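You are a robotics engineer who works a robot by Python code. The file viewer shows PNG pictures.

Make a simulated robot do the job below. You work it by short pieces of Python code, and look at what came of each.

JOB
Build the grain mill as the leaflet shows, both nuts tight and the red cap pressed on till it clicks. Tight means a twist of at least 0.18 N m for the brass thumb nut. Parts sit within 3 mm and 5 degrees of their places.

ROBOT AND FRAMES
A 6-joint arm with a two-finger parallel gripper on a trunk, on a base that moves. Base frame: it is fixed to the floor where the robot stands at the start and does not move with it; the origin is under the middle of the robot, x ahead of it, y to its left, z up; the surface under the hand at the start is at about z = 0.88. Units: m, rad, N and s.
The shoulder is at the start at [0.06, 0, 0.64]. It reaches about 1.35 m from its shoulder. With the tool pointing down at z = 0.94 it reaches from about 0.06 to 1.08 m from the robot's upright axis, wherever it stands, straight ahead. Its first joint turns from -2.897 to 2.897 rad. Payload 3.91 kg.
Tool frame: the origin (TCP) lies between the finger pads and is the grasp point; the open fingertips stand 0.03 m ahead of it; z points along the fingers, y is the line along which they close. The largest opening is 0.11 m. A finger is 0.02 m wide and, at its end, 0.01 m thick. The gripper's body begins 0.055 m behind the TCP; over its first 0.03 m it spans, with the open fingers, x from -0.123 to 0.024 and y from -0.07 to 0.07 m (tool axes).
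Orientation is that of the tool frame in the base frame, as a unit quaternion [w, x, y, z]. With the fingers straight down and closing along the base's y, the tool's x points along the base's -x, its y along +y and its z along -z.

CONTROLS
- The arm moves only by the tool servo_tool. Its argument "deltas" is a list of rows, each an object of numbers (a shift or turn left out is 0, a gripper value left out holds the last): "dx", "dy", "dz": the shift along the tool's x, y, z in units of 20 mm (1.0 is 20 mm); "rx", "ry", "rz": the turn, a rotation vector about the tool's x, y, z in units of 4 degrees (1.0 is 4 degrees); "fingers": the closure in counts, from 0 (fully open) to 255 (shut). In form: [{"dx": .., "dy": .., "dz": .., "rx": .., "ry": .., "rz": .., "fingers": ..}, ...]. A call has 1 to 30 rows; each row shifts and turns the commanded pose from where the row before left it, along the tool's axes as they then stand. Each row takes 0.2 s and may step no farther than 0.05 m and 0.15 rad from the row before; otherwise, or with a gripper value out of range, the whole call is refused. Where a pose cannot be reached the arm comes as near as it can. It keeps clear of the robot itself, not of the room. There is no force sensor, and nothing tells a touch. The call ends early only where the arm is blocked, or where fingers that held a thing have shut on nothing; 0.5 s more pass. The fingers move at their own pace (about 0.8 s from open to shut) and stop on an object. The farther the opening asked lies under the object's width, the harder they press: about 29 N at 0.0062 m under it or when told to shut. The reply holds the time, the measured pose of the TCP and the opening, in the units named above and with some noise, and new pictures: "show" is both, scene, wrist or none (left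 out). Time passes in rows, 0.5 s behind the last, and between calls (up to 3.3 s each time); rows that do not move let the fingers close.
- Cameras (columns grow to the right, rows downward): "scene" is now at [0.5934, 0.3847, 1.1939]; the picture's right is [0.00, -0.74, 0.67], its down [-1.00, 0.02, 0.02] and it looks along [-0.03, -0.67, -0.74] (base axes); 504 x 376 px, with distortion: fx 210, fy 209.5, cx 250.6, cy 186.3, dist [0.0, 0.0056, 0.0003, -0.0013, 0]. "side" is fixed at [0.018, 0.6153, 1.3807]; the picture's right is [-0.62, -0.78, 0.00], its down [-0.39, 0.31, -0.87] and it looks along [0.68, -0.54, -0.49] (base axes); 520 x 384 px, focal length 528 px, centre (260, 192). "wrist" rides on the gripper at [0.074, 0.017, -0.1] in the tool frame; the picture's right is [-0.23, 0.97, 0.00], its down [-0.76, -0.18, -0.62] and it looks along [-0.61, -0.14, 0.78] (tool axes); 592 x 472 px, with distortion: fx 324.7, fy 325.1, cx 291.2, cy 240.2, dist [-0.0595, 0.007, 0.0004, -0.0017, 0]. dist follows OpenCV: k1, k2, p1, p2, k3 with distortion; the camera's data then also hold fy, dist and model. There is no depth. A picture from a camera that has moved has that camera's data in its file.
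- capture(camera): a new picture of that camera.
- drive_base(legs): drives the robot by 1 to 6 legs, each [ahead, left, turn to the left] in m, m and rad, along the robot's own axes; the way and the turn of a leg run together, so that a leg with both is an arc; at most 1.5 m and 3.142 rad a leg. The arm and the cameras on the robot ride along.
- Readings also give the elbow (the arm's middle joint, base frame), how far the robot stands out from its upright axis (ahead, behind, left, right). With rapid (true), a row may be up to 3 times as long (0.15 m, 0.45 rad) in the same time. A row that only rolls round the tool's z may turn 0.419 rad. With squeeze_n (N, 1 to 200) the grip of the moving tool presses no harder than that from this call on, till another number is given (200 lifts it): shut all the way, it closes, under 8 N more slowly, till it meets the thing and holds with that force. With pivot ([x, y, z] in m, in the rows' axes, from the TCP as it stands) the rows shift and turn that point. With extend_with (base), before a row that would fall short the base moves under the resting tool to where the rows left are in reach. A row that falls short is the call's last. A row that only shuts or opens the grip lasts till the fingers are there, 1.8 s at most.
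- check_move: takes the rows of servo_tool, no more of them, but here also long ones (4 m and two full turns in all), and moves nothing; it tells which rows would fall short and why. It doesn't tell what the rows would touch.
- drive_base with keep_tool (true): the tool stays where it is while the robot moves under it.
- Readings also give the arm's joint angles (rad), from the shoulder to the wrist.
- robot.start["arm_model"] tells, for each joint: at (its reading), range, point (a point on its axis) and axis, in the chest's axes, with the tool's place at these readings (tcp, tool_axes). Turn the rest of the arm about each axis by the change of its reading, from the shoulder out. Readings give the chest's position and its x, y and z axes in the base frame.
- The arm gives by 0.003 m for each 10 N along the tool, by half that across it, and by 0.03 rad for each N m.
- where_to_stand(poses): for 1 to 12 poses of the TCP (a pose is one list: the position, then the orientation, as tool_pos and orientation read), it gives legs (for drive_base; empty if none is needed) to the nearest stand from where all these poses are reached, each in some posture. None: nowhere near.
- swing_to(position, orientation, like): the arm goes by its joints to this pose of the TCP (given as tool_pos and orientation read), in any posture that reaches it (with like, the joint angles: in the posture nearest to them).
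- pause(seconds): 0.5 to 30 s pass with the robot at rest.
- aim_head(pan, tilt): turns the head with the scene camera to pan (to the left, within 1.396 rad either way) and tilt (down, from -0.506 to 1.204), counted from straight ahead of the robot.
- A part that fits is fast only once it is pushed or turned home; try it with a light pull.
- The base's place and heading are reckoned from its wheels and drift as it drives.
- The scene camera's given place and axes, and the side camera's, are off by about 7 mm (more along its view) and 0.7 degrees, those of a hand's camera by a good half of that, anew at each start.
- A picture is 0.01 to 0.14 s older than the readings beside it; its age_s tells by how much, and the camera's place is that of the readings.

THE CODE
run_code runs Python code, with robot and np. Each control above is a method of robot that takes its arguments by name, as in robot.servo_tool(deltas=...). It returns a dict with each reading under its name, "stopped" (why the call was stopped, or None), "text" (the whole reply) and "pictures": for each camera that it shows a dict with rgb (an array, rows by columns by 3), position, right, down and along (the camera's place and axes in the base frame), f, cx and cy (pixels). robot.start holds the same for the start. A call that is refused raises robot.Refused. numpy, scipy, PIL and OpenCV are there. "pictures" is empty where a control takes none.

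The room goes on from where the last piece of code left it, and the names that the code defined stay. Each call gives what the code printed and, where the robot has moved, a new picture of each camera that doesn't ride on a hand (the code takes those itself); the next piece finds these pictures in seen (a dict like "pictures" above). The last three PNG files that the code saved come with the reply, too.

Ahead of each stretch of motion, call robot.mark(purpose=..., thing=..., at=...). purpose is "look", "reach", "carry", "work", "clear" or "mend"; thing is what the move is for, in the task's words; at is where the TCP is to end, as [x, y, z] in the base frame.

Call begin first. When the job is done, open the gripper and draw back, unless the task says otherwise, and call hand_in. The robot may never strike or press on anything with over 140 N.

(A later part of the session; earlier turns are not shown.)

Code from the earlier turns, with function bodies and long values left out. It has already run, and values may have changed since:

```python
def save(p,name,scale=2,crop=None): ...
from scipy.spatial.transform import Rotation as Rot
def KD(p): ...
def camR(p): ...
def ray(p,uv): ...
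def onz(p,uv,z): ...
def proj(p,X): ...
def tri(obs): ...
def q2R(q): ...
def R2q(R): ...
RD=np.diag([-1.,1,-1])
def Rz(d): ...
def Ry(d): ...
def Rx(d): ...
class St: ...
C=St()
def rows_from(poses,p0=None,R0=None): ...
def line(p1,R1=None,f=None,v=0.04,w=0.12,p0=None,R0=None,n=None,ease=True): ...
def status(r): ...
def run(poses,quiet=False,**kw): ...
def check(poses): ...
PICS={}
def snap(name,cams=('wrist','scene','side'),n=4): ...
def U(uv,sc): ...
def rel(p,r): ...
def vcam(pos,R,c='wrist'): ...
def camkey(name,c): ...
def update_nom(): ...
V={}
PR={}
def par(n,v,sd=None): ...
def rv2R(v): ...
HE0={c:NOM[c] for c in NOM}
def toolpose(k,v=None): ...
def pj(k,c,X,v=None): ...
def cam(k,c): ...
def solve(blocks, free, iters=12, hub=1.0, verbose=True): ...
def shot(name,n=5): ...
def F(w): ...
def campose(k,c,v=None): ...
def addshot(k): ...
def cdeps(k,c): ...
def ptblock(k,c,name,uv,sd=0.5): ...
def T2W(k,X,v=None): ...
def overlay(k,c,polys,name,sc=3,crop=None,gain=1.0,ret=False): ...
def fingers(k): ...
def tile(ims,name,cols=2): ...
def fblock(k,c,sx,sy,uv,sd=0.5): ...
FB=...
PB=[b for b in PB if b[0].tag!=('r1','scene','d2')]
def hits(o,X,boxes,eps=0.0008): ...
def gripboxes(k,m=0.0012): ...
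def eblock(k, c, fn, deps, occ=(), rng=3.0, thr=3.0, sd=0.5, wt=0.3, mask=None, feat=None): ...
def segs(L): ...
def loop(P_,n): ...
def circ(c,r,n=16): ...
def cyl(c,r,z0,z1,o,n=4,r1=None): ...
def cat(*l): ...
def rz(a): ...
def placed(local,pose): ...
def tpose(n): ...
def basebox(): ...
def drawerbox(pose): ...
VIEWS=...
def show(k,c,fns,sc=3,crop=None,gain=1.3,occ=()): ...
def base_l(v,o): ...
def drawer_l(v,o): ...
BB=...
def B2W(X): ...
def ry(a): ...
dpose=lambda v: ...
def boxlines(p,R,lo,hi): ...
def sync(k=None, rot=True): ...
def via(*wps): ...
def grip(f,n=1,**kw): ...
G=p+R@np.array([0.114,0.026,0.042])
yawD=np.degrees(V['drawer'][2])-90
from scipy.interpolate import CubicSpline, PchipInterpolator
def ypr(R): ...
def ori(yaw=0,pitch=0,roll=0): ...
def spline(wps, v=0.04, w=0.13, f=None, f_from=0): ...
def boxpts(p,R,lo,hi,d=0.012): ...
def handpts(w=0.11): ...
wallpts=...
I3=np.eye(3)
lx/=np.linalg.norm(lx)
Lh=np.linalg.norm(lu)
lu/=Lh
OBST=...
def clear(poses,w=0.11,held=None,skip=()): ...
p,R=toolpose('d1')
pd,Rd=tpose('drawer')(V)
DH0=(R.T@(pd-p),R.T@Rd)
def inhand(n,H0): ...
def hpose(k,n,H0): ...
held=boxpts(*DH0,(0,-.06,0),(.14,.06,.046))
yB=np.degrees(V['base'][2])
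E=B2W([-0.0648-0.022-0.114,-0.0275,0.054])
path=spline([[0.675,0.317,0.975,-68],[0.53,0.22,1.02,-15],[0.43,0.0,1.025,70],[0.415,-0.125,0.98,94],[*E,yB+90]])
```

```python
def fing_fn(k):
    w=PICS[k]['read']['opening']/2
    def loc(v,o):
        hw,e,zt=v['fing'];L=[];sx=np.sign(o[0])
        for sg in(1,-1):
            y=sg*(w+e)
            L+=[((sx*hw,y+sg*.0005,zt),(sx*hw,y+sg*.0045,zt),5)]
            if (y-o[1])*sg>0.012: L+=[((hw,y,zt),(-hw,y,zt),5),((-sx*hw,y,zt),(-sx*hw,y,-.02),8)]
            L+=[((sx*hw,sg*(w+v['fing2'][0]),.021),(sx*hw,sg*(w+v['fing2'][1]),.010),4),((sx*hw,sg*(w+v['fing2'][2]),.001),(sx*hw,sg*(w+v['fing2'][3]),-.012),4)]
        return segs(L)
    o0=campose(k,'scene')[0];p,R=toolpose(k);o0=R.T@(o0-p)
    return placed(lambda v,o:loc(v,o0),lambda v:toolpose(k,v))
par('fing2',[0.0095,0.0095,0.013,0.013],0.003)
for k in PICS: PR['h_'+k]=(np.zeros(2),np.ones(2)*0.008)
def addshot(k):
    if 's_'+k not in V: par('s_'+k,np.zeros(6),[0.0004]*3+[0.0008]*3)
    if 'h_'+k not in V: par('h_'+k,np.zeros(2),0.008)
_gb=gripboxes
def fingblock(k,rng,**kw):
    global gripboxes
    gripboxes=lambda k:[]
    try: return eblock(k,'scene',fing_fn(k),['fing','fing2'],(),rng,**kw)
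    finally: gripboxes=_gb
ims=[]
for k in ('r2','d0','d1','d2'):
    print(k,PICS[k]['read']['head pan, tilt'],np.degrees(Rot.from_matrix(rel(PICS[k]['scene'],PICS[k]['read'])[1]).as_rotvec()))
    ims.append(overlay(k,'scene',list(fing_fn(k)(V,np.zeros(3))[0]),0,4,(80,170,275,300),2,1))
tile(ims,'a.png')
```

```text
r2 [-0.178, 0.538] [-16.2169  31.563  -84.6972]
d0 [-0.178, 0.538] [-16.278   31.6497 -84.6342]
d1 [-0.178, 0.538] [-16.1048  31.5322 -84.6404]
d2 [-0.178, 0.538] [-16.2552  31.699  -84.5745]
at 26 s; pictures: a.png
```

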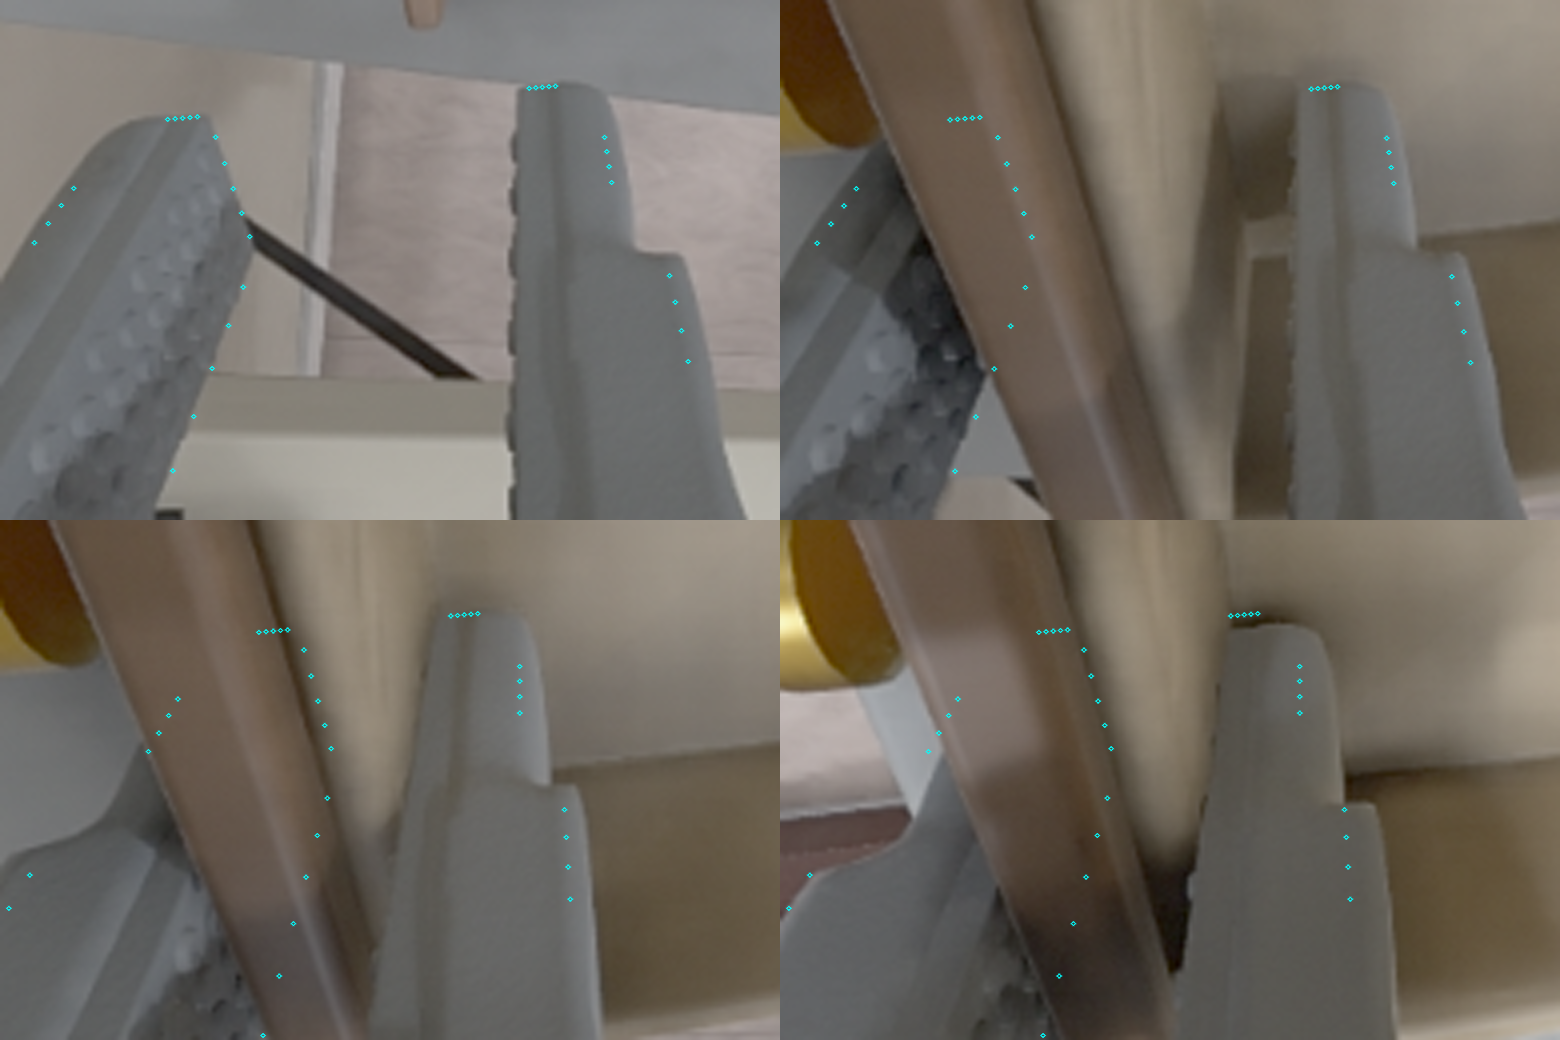

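```python
def fing_fn(k):
    w0=PICS[k]['read']['opening']/2
    if 'o_'+k not in V: par('o_'+k,0,0.0005)
    def loc(v,o):
        hw,e,zt=v['fing'];L=[];sx=np.sign(o[0]);w=w0+v['o_'+k][0];f2=v['fing2']
        for sg in(1,-1):
            y=sg*(w+e)
            L+=[((sx*hw,y+sg*.0005,zt),(sx*hw,y+sg*.0045,zt),5)]
            if (sg*w0-o[1])*sg>0.012: L+=[((hw,y,zt),(-hw,y,zt),5),((-sx*hw,y,zt),(-sx*hw,y,-.02),6)]
            L+=[((sx*hw,sg*(w+f2[0]),.021),(sx*hw,sg*(w+f2[1]),.010),4),((sx*hw,sg*(w+f2[2]),.001),(sx*hw,sg*(w+f2[3]),-.012),5),((sx*hw,sg*(w+.0125),f2[4]),(sx*hw,sg*(w+.014),f2[4]),3)]
        return segs(L)
    o0=campose(k,'scene')[0];p,R=toolpose(k);o0=R.T@(o0-p)
    return placed(lambda v,o:loc(v,o0),lambda v:toolpose(k,v))
par('fing2',[0.011,0.0112,0.015,0.0152,0.004],0.003)
def fingblock(k,rng,occ=(),**kw):
    global gripboxes
    gripboxes=lambda k:[]
    try: return eblock(k,'scene',fing_fn(k),['fing','fing2','o_'+k],occ,rng,**kw)
    finally: gripboxes=_gb
def drawer_l(v,o):
    l,w,h,t,W,H=v['drawerD'];ti,tb=v['drawerT']
    return segs([((0,-w,h),(0,w,h),14),((0,w,h),(l,w,h),10),((0,-w,h),(l,-w,h),10),((0,-w,0),(0,w,0),8),((0,w,0),(l,w,0),12),((0,-w,0),(l,-w,0),12),((0,w,0),(0,w,h),6),((0,-w,0),(0,-w,h),6)]+loop([(l,W,H),(l+t,W,H),(l+t,-W,H),(l,-W,H)],[2,10])+loop([(ti,w-ti,tb),(l-ti,w-ti,tb),(l-ti,ti-w,tb),(ti,ti-w,tb)],[12]))
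par('drawerT',[0.004,0.004])
FG=[fingblock(k,2) for k in('r1','r2','w3c')]
solve(FG,['fing2'])
hp=hpose('d2','dh',DH0)
for rng in(6,3,1.5): solve([fingblock('d2',rng,drawerbox(hp))],['h_d2','o_d2'],hub=rng)
print(V['fing2'],V['h_d2'],V['o_d2'])
for rng in(5,3,2): solve([eblock('d2',c,placed(drawer_l,hp),['dh','drawerT'],drawerbox(hp),rng) for c in('wrist','scene','side')],['dh'],hub=rng/1.5)
def drawerwalls(pose):
    l,w,h,t,W,H=V['drawerD'];q=pose(V);e=.003
    return [(*q,(0,-w,0),(e,w,h)),(*q,(0,-w,0),(l,e-w,h)),(*q,(0,w-e,0),(l,w,h)),(*q,(l-e,-w,0),(l,w,h)),(*q,(0,-w,0),(l,w,.002)),(*q,(l,-W,0),(l+t,W,H))]
dp0=tpose('drawer')
for rng in (3,2,1.5):
    FG=[fingblock(k,1.5) for k in('r1','r2','w3c')]+[fingblock('d2',1.5,drawerwalls(hp)),fingblock('d0',1.5,drawerwalls(dp0))]
    DB=[eblock(k,c,placed(drawer_l,dp0),['zt','drawer','drawerD','drawerT'],drawerwalls(dp0),rng if k=='d0' else 1.2,wt=0.15) for k,c in VIEWS+[('d0','wrist'),('d0','scene')]]
    HB=[eblock('d2',c,placed(drawer_l,hp),['dh','drawerD','drawerT','s_d2'],drawerwalls(hp),rng) for c in('wrist','scene','side')]
    B2=[eblock('d2',c,placed(base_l,tpose('base')),['zt','base','baseD','baseH','baseO'],basebox()+drawerbox(hp),rng) for c in('wrist','scene')]
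    sd=solve(PB+FB+BB+DB+HB+B2+FG,list(V),iters=4)
for n_ in ['c_wrist','c_scene1','zt','base','baseD','baseO','drawerD','drawerT','dh','s_d2','h_d2']: print(n_,V[n_],sd[n_])
pb,Rb=tpose('base')(V);p,R=hp(V);print('drawer in base',Rb.T@(p-pb),np.degrees(Rot.from_matrix(Rb.T@R).as_rotvec()))
fs=[placed(base_l,tpose('base')),placed(drawer_l,hp)];oc=basebox()+drawerwalls(hp)
tile([show('d2','wrist',fs,2.3,(0,100,340,400),occ=oc),show('d2','scene',fs,1.8,(70,0,504,376),occ=oc)],'a.png')
```

```text
n 110 rms 2.03 med 1.25
n 14 rms 3.91 med 0.59
n 11 rms 2.11 med 0.53
n 10 rms 1.12 med 0.39
[0.0109 0.0108 0.0155 0.0157 0.0045] [-0.0047  0.0027] [-0.0004]
n 135 rms 4.33 med 2.11
n 133 rms 2.53 med 1.59
n 129 rms 1.9 med 1.28
n 2021 rms 1.33 med 0.43
n 2033 rms 1.01 med 0.44
n 2034 rms 0.91 med 0.43
c_wrist [-0.0012 -0.0007  0.0038  0.0028  0.0016 -0.0013] [0.0002 0.0002 0.0004 0.0007 0.001  0.0008]
c_scene1 [-0.0034 -0.0043 -0.0176 -0.0097 -0.0028 -0.0045] [0.0003 0.0003 0.0005 0.0036 0.0037 0.0009]
zt [0.8798] [0.0005]
base [ 0.6227 -0.1088  0.1005] [0.0003 0.0003 0.0012]
baseD [0.0649 0.1049 0.0774] [0.0001 0.0001 0.0003]
baseO [0.0545 0.006  0.0518] [0.0002 1.     0.0005]
drawerD [0.1121 0.0527 0.0412 0.0066 0.0594 0.0461] [0.0002 0.0001 0.0003 0.0001 0.0002 0.0003]
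drawerT [0.0048 0.004 ] [0.0002 0.0004]
dh [ 0.0022  0.0001 -0.0003 -0.0034  0.0187  0.0089] [0.0002 0.0002 0.0005 0.0029 0.0027 0.0018]
s_d2 [ 0.0002  0.0004 -0.      0.0001 -0.0002  0.0001] [0.0003 0.0003 0.0003 0.0008 0.0008 0.0008]
h_d2 [-0.0016  0.0007] [0.0035 0.0035]
drawer in base [-0.0871 -0.0048  0.0129] [  0.233    1.8249 178.957 ]
at 26 s; pictures: a.png
```

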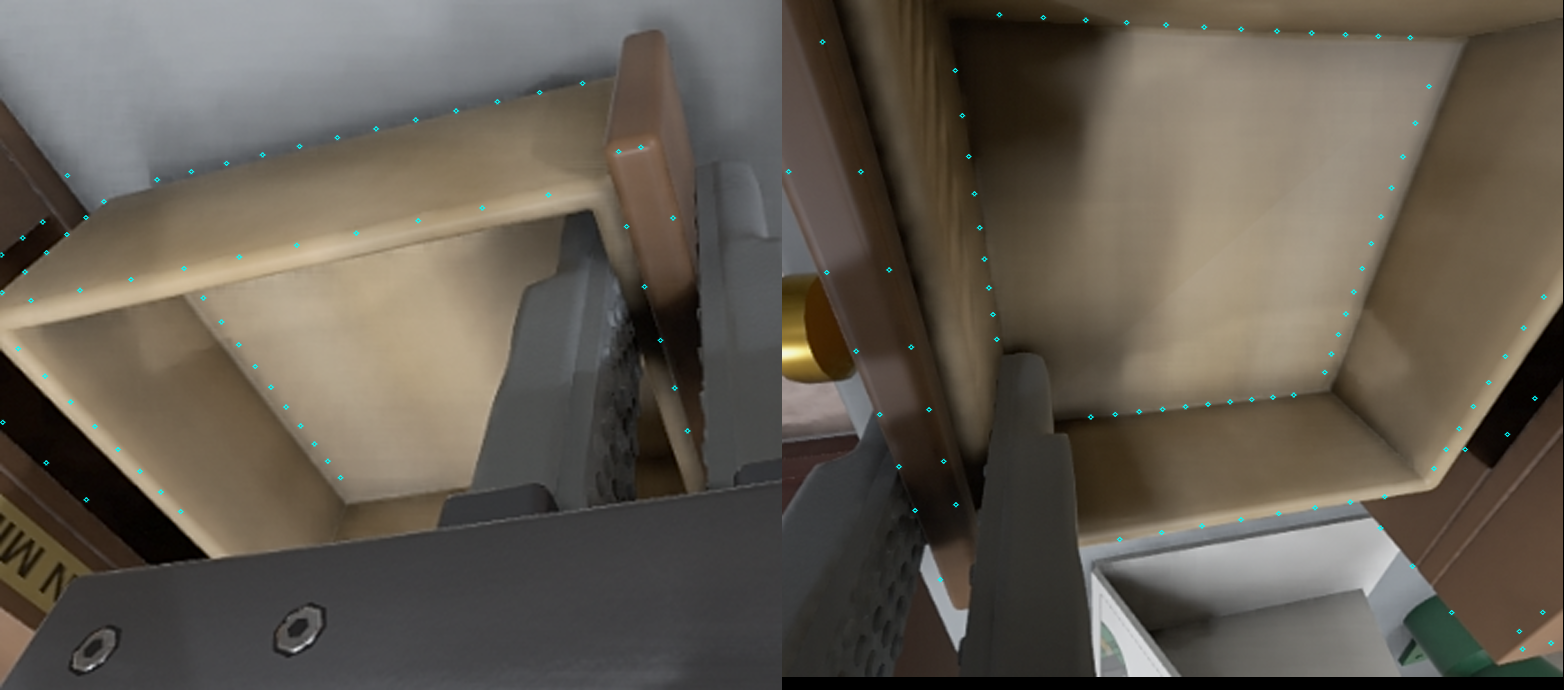

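```python
def drawer_l(v,o):
    l,w,h,t,W,H=v['drawerD'];ti,tb,tf=v['drawerT']
    return segs([((0,-w,h),(0,w,h),14),((0,w,h),(l,w,h),10),((0,-w,h),(l,-w,h),10),((0,-w,0),(0,w,0),8),((0,w,0),(l,w,0),12),((0,-w,0),(l,-w,0),12),((0,w,0),(0,w,h),6),((0,-w,0),(0,-w,h),6),((l+t,W,H),(l+t,-W,H),10)]+loop([(ti,w-ti,tb),(l-tf,w-ti,tb),(l-tf,ti-w,tb),(ti,ti-w,tb)],[12]))
par('drawerT',[0.004,0.004,0.005])
def toB(X): p,R=tpose('base')(V);return (np.array(X)-p)@R
X,res=tri([(cam('d2','wrist'),U((346,502),2.3)+[0,100]),(cam('d2','scene'),U((1467-782,38),1.8)+[70,0])]);print(toB(X),res)
fs=[placed(base_l,tpose('base')),placed(drawer_l,hp)]
tile([show('d2','wrist',fs,4,(0,130,190,330),1.8,occ=oc),show('d2','scene',fs,4,(314,176,504,376),1.8,occ=oc),show('d0','scene',[placed(drawer_l,dp0)],1.5,None,1.8,occ=drawerwalls(dp0)),show('d2','side',fs,6,(350,140,476,234),1.8,occ=oc)],'a.png')
```

```text
[-0.089   0.043   0.0184] [array([-0.4,  0.4]), array([-1.2,  0.2])]
at 26 s; pictures: a.png
```

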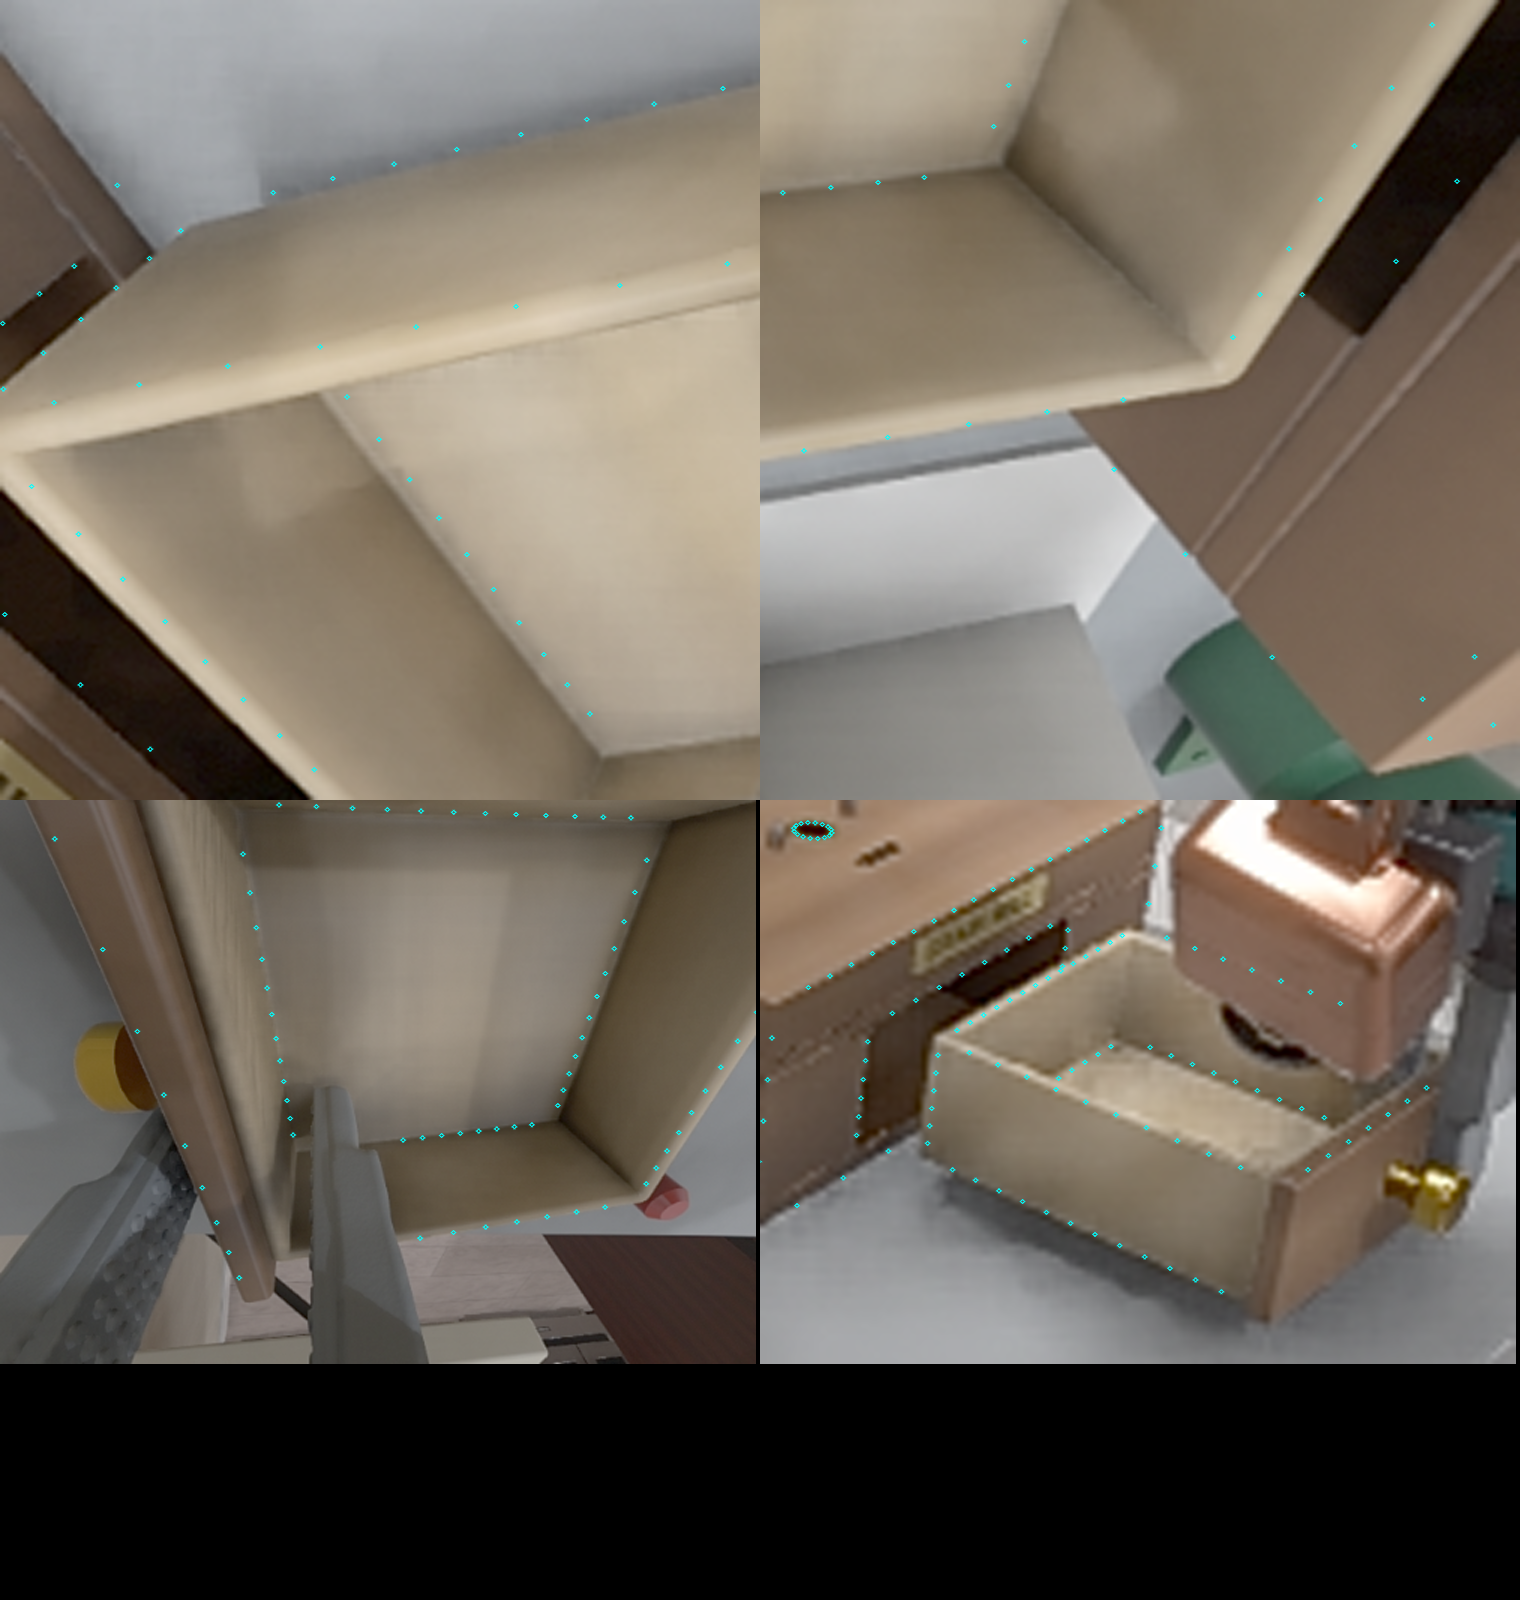

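```python
def mblock(k,c,fn,deps,uv,sd=0.7):
    f=lambda v:(pj(k,c,fn(v),v)[0]-uv)/sd;f.tag=(k,c);return (f,list(deps)+cdeps(k,c))
def at(pose,loc):
    def f(v): p,R=pose(v);return p+R@np.array(loc(v))
    return f
dd=['dh','drawerD','drawerT','s_d2'];bd=['zt','base','baseD','baseO']
c1=lambda v:(v['drawerT'][0],v['drawerT'][0]-v['drawerD'][1],v['drawerT'][1]);c2=lambda v:(v['drawerT'][0],v['drawerD'][1]-v['drawerT'][0],v['drawerT'][1])
MB=[mblock('d2','wrist',at(hp,c1),dd,U((603,754),4)+[0,130]),mblock('d2','scene',at(hp,c1),dd,U((685,38),1.8)+[70,0]),mblock('d2','scene',at(hp,c2),dd,U((243,162),4)+[314,176]),
mblock('d2','scene',at(hp,lambda v:(0,v['drawerD'][1],v['drawerD'][2])),dd,U((480,383),4)+[314,176]),mblock('d2','wrist',at(hp,lambda v:(0,v['drawerD'][1],0)),dd,U((188,227),4)+[0,130]),
mblock('d2','scene',at(tpose('base'),lambda v:(-v['baseD'][0],-v['baseO'][0],v['baseO'][2])),bd,U((602,337),4)+[314,176]),
mblock('d2','scene',at(tpose('base'),lambda v:(-v['baseD'][0],-v['baseD'][1],v['baseD'][2])),bd,U((618,772),4)+[314,176]),
mblock('d2','wrist',at(tpose('base'),lambda v:(-v['baseD'][0],-v['baseO'][0],v['baseO'][1])),bd,U((92,255),4)+[0,130])]
solve(MB+FG[3:4],['dh','s_d2','h_d2','o_d2'],hub=20)
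for rng in (3,2,1.5,1.5):
    FG=[fingblock(k,1.5,wt=.1) for k in('r1','r2','w3c')]+[fingblock('d2',1.5,drawerwalls(hp),wt=.1),fingblock('d0',1.5,drawerwalls(dp0),wt=.1)]
    DB=[eblock(k,c,placed(drawer_l,dp0),['zt','drawer','drawerD','drawerT'],drawerwalls(dp0),rng if k=='d0' else 1.2,wt=0.15) for k,c in VIEWS+[('d0','wrist'),('d0','scene')]]
    HB=[eblock('d2',c,placed(drawer_l,hp),dd,drawerwalls(hp),rng,thr=5) for c in('wrist','scene','side')]
    B2=[eblock('d2',c,placed(base_l,tpose('base')),bd,basebox()+drawerbox(hp),rng,wt=1) for c in('wrist','scene')]
    sd=solve(PB+FB+BB+DB+HB+B2+FG+MB,list(V),iters=4)
for n_ in ['c_wrist','c_scene1','zt','base','baseD','baseO','drawerD','drawerT','dh','s_d2','h_d2']: print(n_,V[n_],sd[n_])
print([np.round(f(V)*.7,1).tolist() for f,d in MB])
pb,Rb=tpose('base')(V);p,R=hp(V);print('drawer in base',Rb.T@(p-pb),np.degrees(Rot.from_matrix(Rb.T@R@Rz(180)).as_rotvec()))
tile([show('d2','wrist',fs,2.3,(0,100,340,400),occ=oc),show('d2','scene',fs,1.8,(70,0,504,376),occ=oc)],'a.png')
```

```text
n 33 rms 1.59 med 0.93
n 1926 rms 1.17 med 0.4
n 1942 rms 0.97 med 0.42
n 1926 rms 0.84 med 0.4
n 1873 rms 0.85 med 0.39
c_wrist [-0.0013 -0.0008  0.0045  0.0022  0.0009 -0.0012] [0.0002 0.0002 0.0004 0.0008 0.0011 0.0008]
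c_scene1 [-0.0035 -0.0043 -0.0173 -0.0109 -0.0043 -0.0052] [0.0003 0.0003 0.0005 0.0036 0.0037 0.001 ]
zt [0.8795] [0.0005]
base [ 0.6233 -0.1086  0.1002] [0.0003 0.0002 0.0012]
baseD [0.0649 0.1049 0.0772] [0.0001 0.0001 0.0002]
baseO [0.0544 0.0086 0.0518] [0.0002 0.0006 0.0002]
drawerD [0.0467 0.0525 0.0413 0.0715 0.0731 0.0477] [0.0237 0.0001 0.0003 0.0238 0.088  0.0005]
drawerT [ 0.0048  0.0043 -0.0606] [0.0002 0.0003 0.0238]
dh [ 0.0005 -0.0039  0.0006 -0.011   0.0114  0.0066] [0.0002 0.0003 0.0005 0.0044 0.0029 0.0031]
s_d2 [-0.0003  0.0002 -0.0002 -0.0001  0.0002  0.0002] [0.0003 0.0003 0.0003 0.0008 0.0008 0.0008]
h_d2 [-0.0026 -0.0055] [0.0036 0.0036]
[[-1.0, -0.5], [-0.6, -0.4], [-0.2, 0.6], [-0.3, -0.2], [0.2, -0.7], [0.3, 0.7], [-1.2, -0.2], [-0.5, -0.8]]
drawer in base [-0.0841 -0.0034  0.012 ] [-0.7574  0.6016 -0.8775]
at 26 s; pictures: a.png
```

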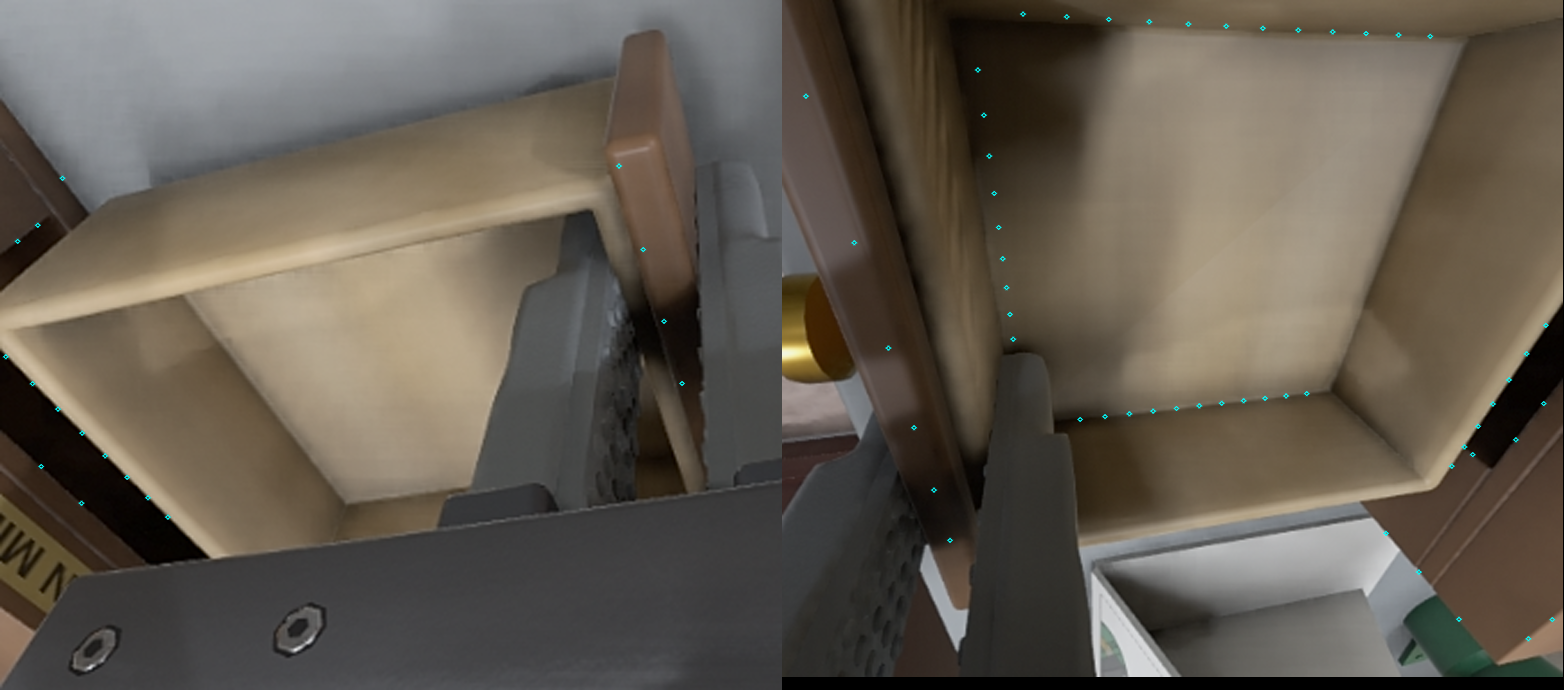

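```python
par('drawerD',[0.115,0.0525,0.0413,0.008,0.059,0.046],[1e-4,1e-3,1e-3,1e-4,1e-4,1e-4]);par('drawerT',[0.0048,0.0043,0.005],0.001)
def drawer_l(v,o):
    l,w,h,t,W,H=v['drawerD'];ti,tb,tf=v['drawerT']
    L=[((0,-w,h),(0,w,h),14),((0,-w,0),(0,w,0),8),((0,w,0),(l,w,0),14),((0,-w,0),(l,-w,0),14),((0,w,0),(0,w,h),6),((0,-w,0),(0,-w,h),6)]+loop([(ti,w-ti,tb),(l-tf,w-ti,tb),(l-tf,ti-w,tb),(ti,ti-w,tb)],[12])
    if o[1]<0.05: L+=[((0,w,h),(l,w,h),10)]
    if o[1]>-0.05: L+=[((0,-w,h),(l,-w,h),10)]
    return segs(L)
for rng in (2,1.5,1.5):
    DB=[eblock(k,c,placed(drawer_l,dp0),['zt','drawer','drawerD','drawerT'],drawerwalls(dp0),rng if k=='d0' else 1.2,wt=0.15) for k,c in VIEWS+[('d0','wrist'),('d0','scene')]]
    HB=[eblock('d2',c,placed(drawer_l,hp),dd,drawerwalls(hp),rng,thr=4) for c in('wrist','scene','side')]
    sd=solve(PB+FB+BB+DB+HB+B2+FG+MB,list(V),iters=4)
for n_ in ['c_wrist','c_scene1','zt','base','baseD','baseO','drawerD','drawerT','dh','s_d2','h_d2']: print(n_,V[n_],sd[n_])
pb,Rb=tpose('base')(V);p,R=hp(V);print('drawer in base',Rb.T@(p-pb),np.degrees(Rot.from_matrix(Rb.T@R@Rz(180)).as_rotvec()))
fs=[placed(base_l,tpose('base')),placed(drawer_l,hp)];oc=basebox()+drawerwalls(hp)
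tile([show('d2','wrist',fs,2.3,(0,100,340,400),occ=oc),show('d2','scene',fs,1.8,(70,0,504,376),occ=oc)],'a.png')
```

```text
n 1791 rms 0.86 med 0.36
n 1801 rms 0.81 med 0.36
n 1801 rms 0.81 med 0.35
c_wrist [-0.0014 -0.0008  0.0044  0.0024  0.0018 -0.0015] [0.0002 0.0002 0.0004 0.0008 0.0011 0.0008]
c_scene1 [-0.0035 -0.0043 -0.0171 -0.0102 -0.0039 -0.0054] [0.0003 0.0003 0.0005 0.0036 0.0037 0.001 ]
zt [0.8794] [0.0005]
base [ 0.6232 -0.1085  0.1007] [0.0003 0.0002 0.0012]
baseD [0.0649 0.1049 0.0772] [0.0001 0.0001 0.0002]
baseO [0.0544 0.0087 0.0519] [0.0002 0.0006 0.0003]
drawerD [0.115  0.0526 0.0413 0.008  0.059  0.046 ] [0.0001 0.0001 0.0002 0.0001 0.0001 0.0001]
drawerT [0.005  0.0043 0.0051] [0.0002 0.0003 0.0003]
dh [ 0.0002 -0.0039  0.0003  0.0003  0.0033 -0.004 ] [0.0002 0.0002 0.0005 0.0035 0.0031 0.0019]
s_d2 [-0.0004  0.0001 -0.0002 -0.0001  0.0001  0.0001] [0.0003 0.0003 0.0003 0.0008 0.0008 0.0008]
h_d2 [-0.002  -0.0064] [0.0035 0.0036]
drawer in base [-0.0842 -0.0032  0.0125] [-0.2961 -0.0465 -0.3043]
at 26 s; pictures: a.png
```

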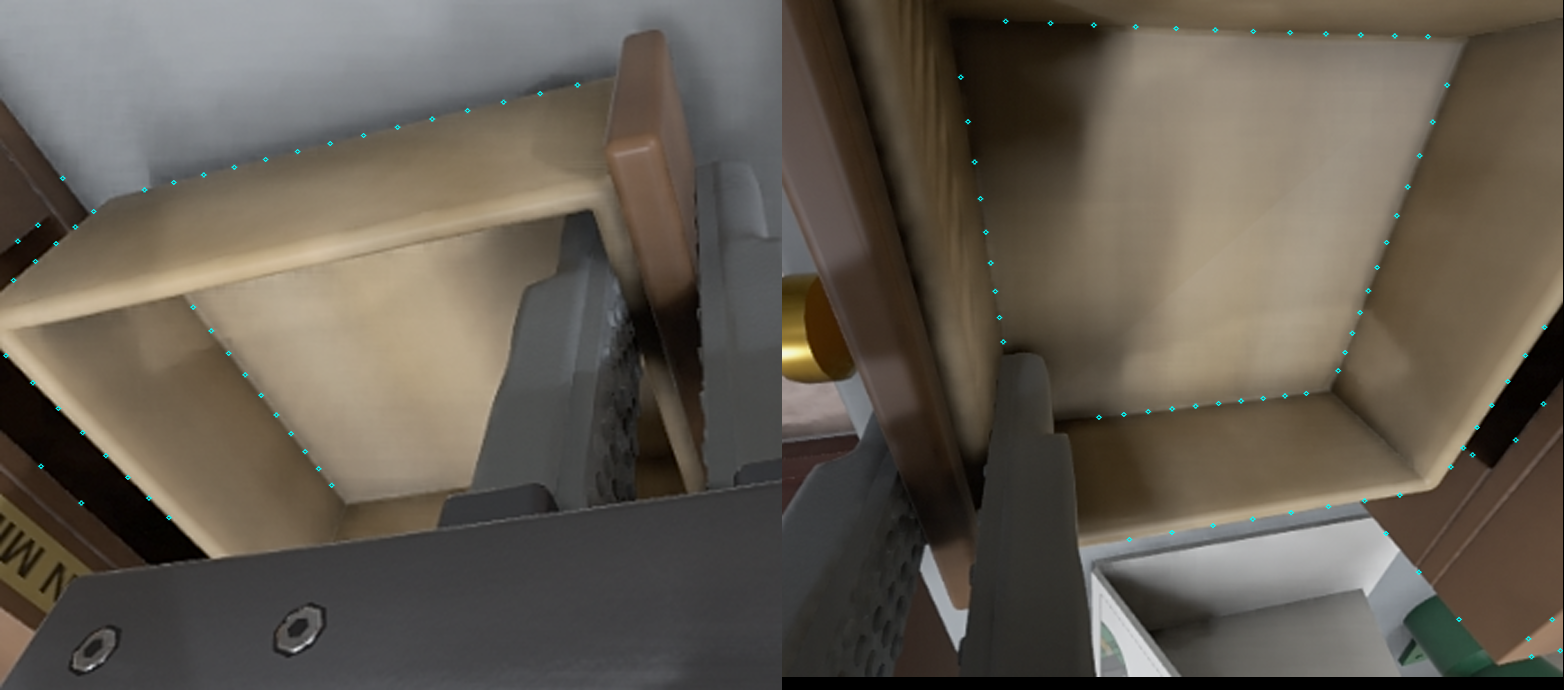

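```python
def tool_for(pobj,Robj,H):
    t,Q=H;R=Robj@Q.T;return pobj-R@t,R
sync('d2');HD=inhand('dh',DH0)(V)
def dtarget(x,y=0,z=0.0094): return tool_for(B2W([x,y,z]),Rb@Rz(180),HD)
r=run(via((*dtarget(-0.068),dict(v=0.008))))
a=shot('d3',3);hp3=hpose('d3','dh',DH0)
def dstate(k):
    p,R=hpose(k,'dh',DH0)(V);print('drawer in base',toB(p),np.degrees(Rot.from_matrix(Rb.T@R@Rz(180)).as_rotvec()))
dstate('d3');V['h_d3'][:]=V['h_d2']
for rng in(4,2,1.5):
    bl=[eblock('d3',c,placed(drawer_l,hp3),['s_d3'],drawerwalls(hp3),rng,thr=4) for c in('wrist','scene','side')]+[eblock('d3',c,placed(base_l,tpose('base')),bd,basebox()+drawerbox(hp3),rng,wt=1) for c in('wrist','scene')]
    solve(bl,['s_d3','h_d3'],hub=rng/1.5)
dstate('d3')
fs=[placed(base_l,tpose('base')),placed(drawer_l,hp3)];oc=basebox()+drawerwalls(hp3)
tile([show('d3','wrist',fs,2.3,(0,100,340,400),occ=oc),show('d3','scene',fs,1.8,(70,0,504,376),occ=oc)],'a.png')
```

```text
t 27.0 pos [ 0.442  -0.1552  0.9315] err mm [-1.9 -2.   2.2] rot err deg [-0.09  0.17  0.03] open 0.0127 stopped None j [0.387, -0.304, 0.0, 2.108, 0.003, 1.337, -2.063]
drawer in base [-0.0678 -0.0007  0.0097] [0.1404 0.1186 0.1424]
n 161 rms 1.16 med 0.27
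n 160 rms 0.83 med 0.25
n 158 rms 0.67 med 0.25
drawer in base [-0.0687 -0.0004  0.0097] [0.1286 0.127  0.15  ]
at 27 s; pictures: scene, side, a.png
```

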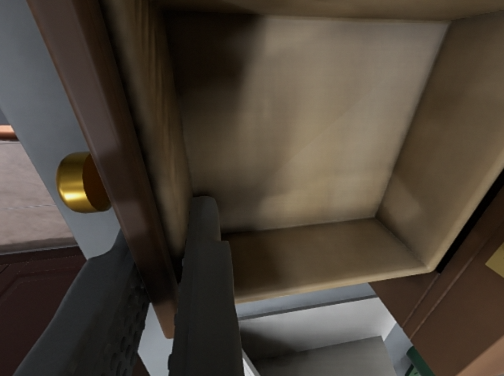

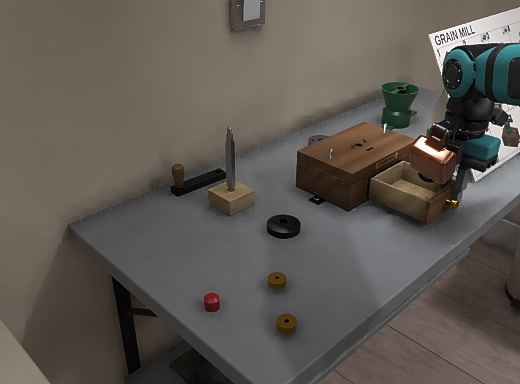

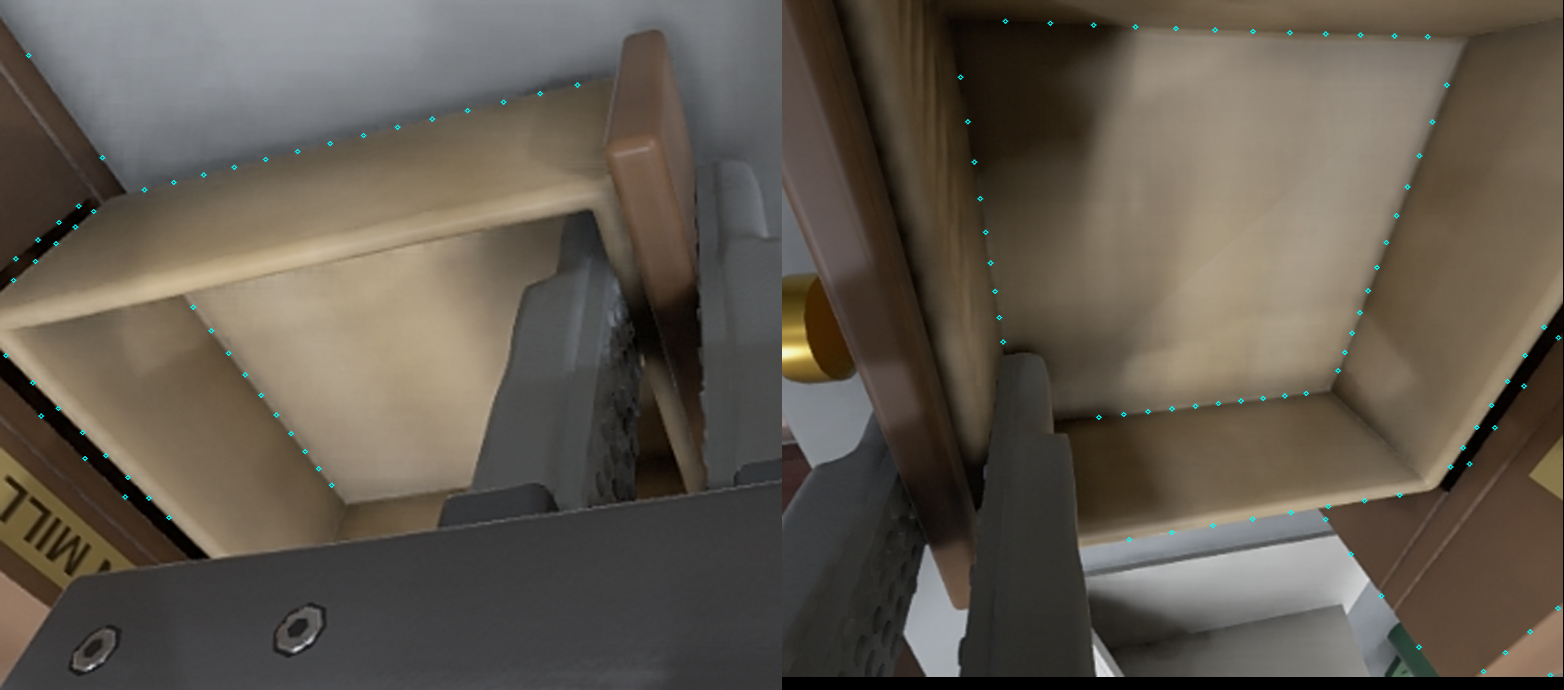

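```python
r=run(via((*dtarget(-0.059,0.0003,0.0093),dict(v=0.005))))
e=Rb.T@(np.array(r['tool_pos'])-C.p-C.dp);print(e)
if abs(e[0])<0.002 and not r['stopped']:
    path=via((*dtarget(0.0145,0.0003,0.009),dict(v=0.012)));clear(path,0.022)
    r=run(path)
a=shot('d4',3);dstate('d4')
tile([overlay('d4','wrist',[],0,1.5,(0,0,520,400),1.3,1),overlay('d4','side',[],0,4,(290,90,485,240),1.3,1)],'a.png')
```

```text
t 27.8 pos [ 0.4499 -0.154   0.9304] err mm [-2.9 -2.   1.2] rot err deg [-0.18  0.25  0.03] open 0.0127 stopped None j [0.377, -0.288, 0.0, 2.098, 0.003, 1.333, -2.053]
[-0.0005 -0.0012 -0.0001]
8 rows; {('fing', 'table'): (0.0208, 7), ('body', 'base'): (0.0284, 7), ('head', 'base'): (0.0164, 7), ('fing', 'base'): (0.0087, 7)}
t 29.9 pos [ 0.5241 -0.1467  0.9299] err mm [-1.8 -2.1  1. ] rot err deg [-0.09  0.17  0.03] open 0.0127 stopped None j [0.309, -0.175, 0.0, 2.004, 0.005, 1.312, -1.983]
drawer in base [ 0.0147 -0.0002  0.0089] [0.1255 0.1052 0.132 ]
at 30 s; pictures: scene, side, a.png
```

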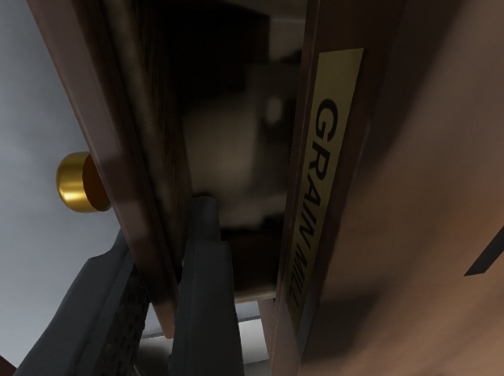

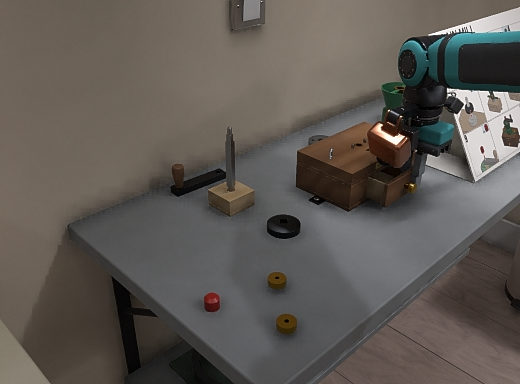

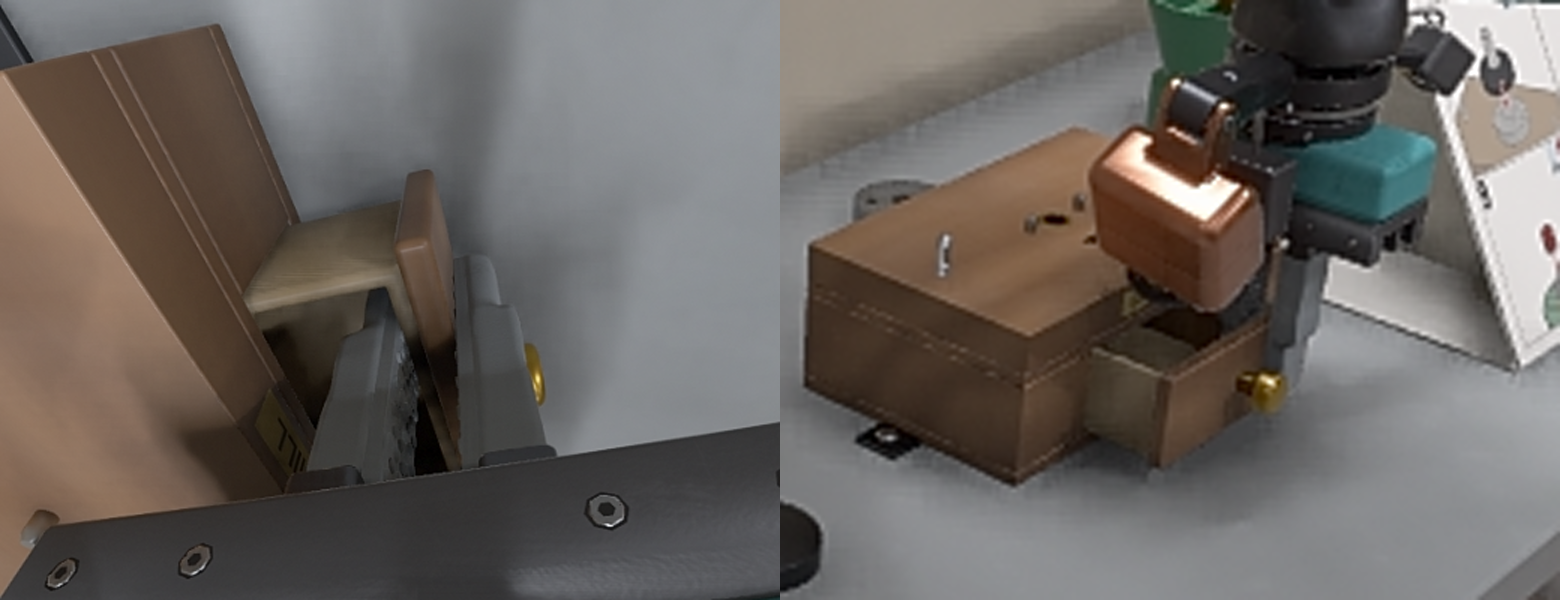

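```python
sync('d4');t0=toB(toolpose('d4')[0]);print(t0);Rt=ori(yB+90);y=t0[1]
robot.mark(purpose='work',thing='drawer',at=B2W([-0.095,y,0.066]).tolist())
grip(F(0.022))
path=via((B2W([t0[0],y,0.090]),Rt,dict(v=0.02)),(B2W([-0.120,y,0.095]),Rt,dict(v=0.02)),(B2W([-0.139,y,0.090]),Rt,dict(v=0.02)),(B2W([-0.140,y,0.066]),Rt,dict(v=0.013)),(B2W([-0.0955,y,0.066]),Rt,dict(v=0.009)))
r=run(path)
a=shot('d5',4);print(toB(toolpose('d5')[0]))
tile([overlay('d5','wrist',[],0,2,(60,0,450,340),1.3,1),overlay('d5','scene',[],0,1.8,(70,0,504,376),1.3,1)],'a.png')
```

```text
[-0.1026 -0.0275  0.0509]
t 30.8 pos [ 0.5246 -0.1463  0.93  ] err mm [-1.3 -1.7  1.1] rot err deg [-0.09  0.17  0.03] open 0.0216 stopped None j [0.307, -0.173, 0.0, 2.002, 0.005, 1.312, -1.983]
t 33.7 pos [ 0.531  -0.1427  0.9468] err mm [-2.   1.2  2.8] rot err deg [0.18 0.27 0.2 ] open 0.0215 stopped None j [0.298, -0.168, 0.0, 1.967, 0.003, 1.342, -1.974]
[-0.0951 -0.0252  0.0674]
at 34 s; pictures: scene, side, a.png
```

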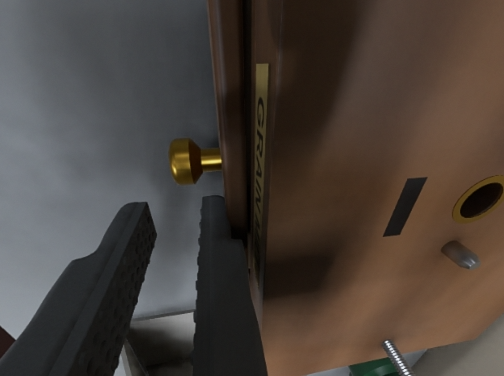

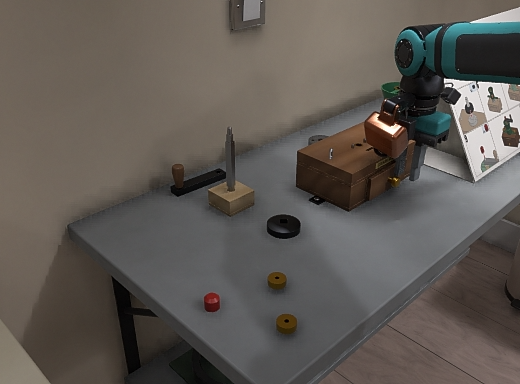

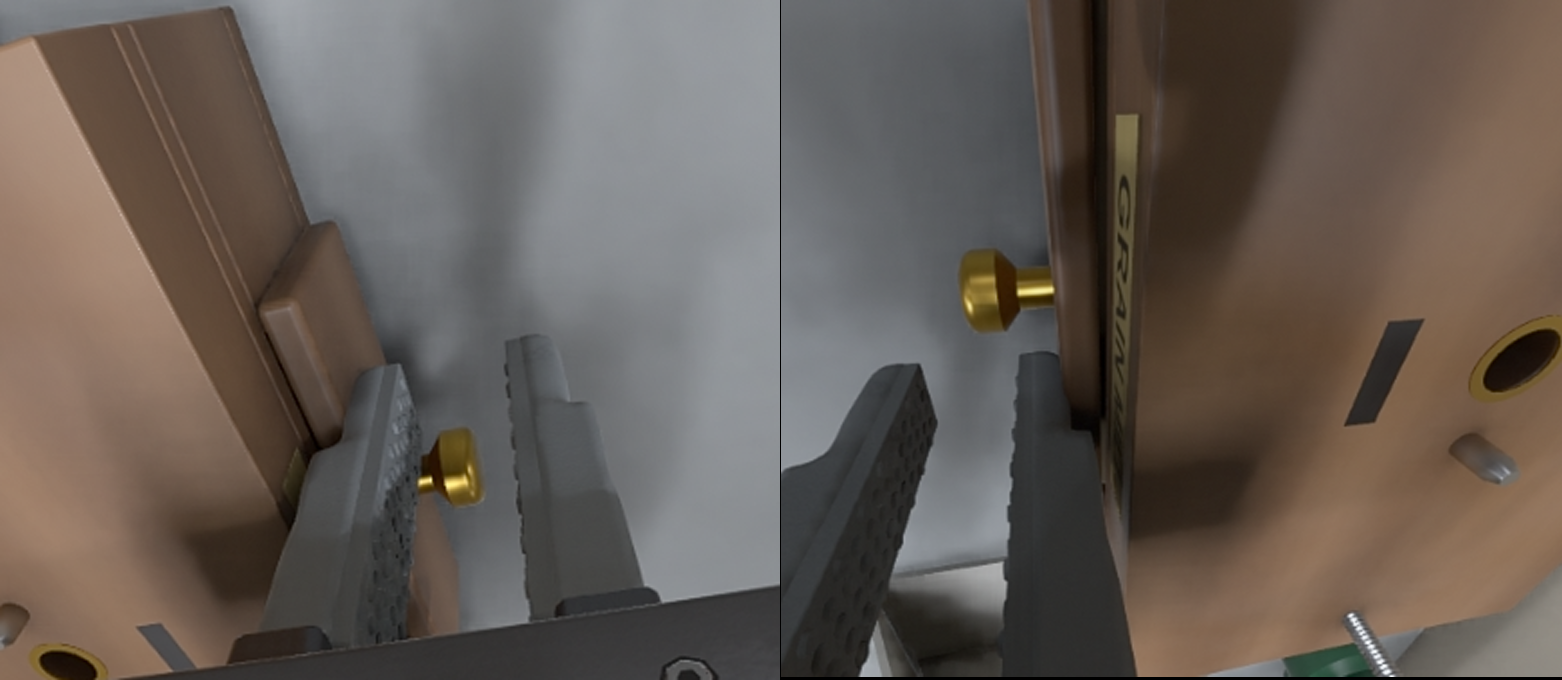

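```python
r=run(line(C.p+Rb@np.array([0.003,0,0]),n=2))
a=shot('d6',4);print(toB(toolpose('d6')[0]))
tile([overlay('d6','wrist',[],0,2,(0,0,390,380),1.3,1),overlay('d6','scene',[],0,1.8,(70,0,504,376),1.5,1)],'a.png')
for k in('w2','w1'):
    print(k)
tile([overlay('w2','scene',[],0,8,(30,80,110,140),1.3,1),overlay('r1','wrist',[],0,8,(270,200,350,260),1.3,1),overlay('w1','scene',[],0,8,(195,95,275,155),1.3,1),overlay('r1','scene',[],0,8,(215,25,295,85),1.3,1)],'b.png')
```

```text
t 34.4 pos [ 0.5329 -0.1446  0.9471] err mm [-3.1 -1.   3.1] rot err deg [0.18 0.27 0.2 ] open 0.0205 stopped None j [0.297, -0.162, 0.0, 1.962, 0.003, 1.344, -1.97]
[-0.0931 -0.0265  0.0674]
w2
w1
at 34 s; pictures: scene, side, a.png, b.png
```

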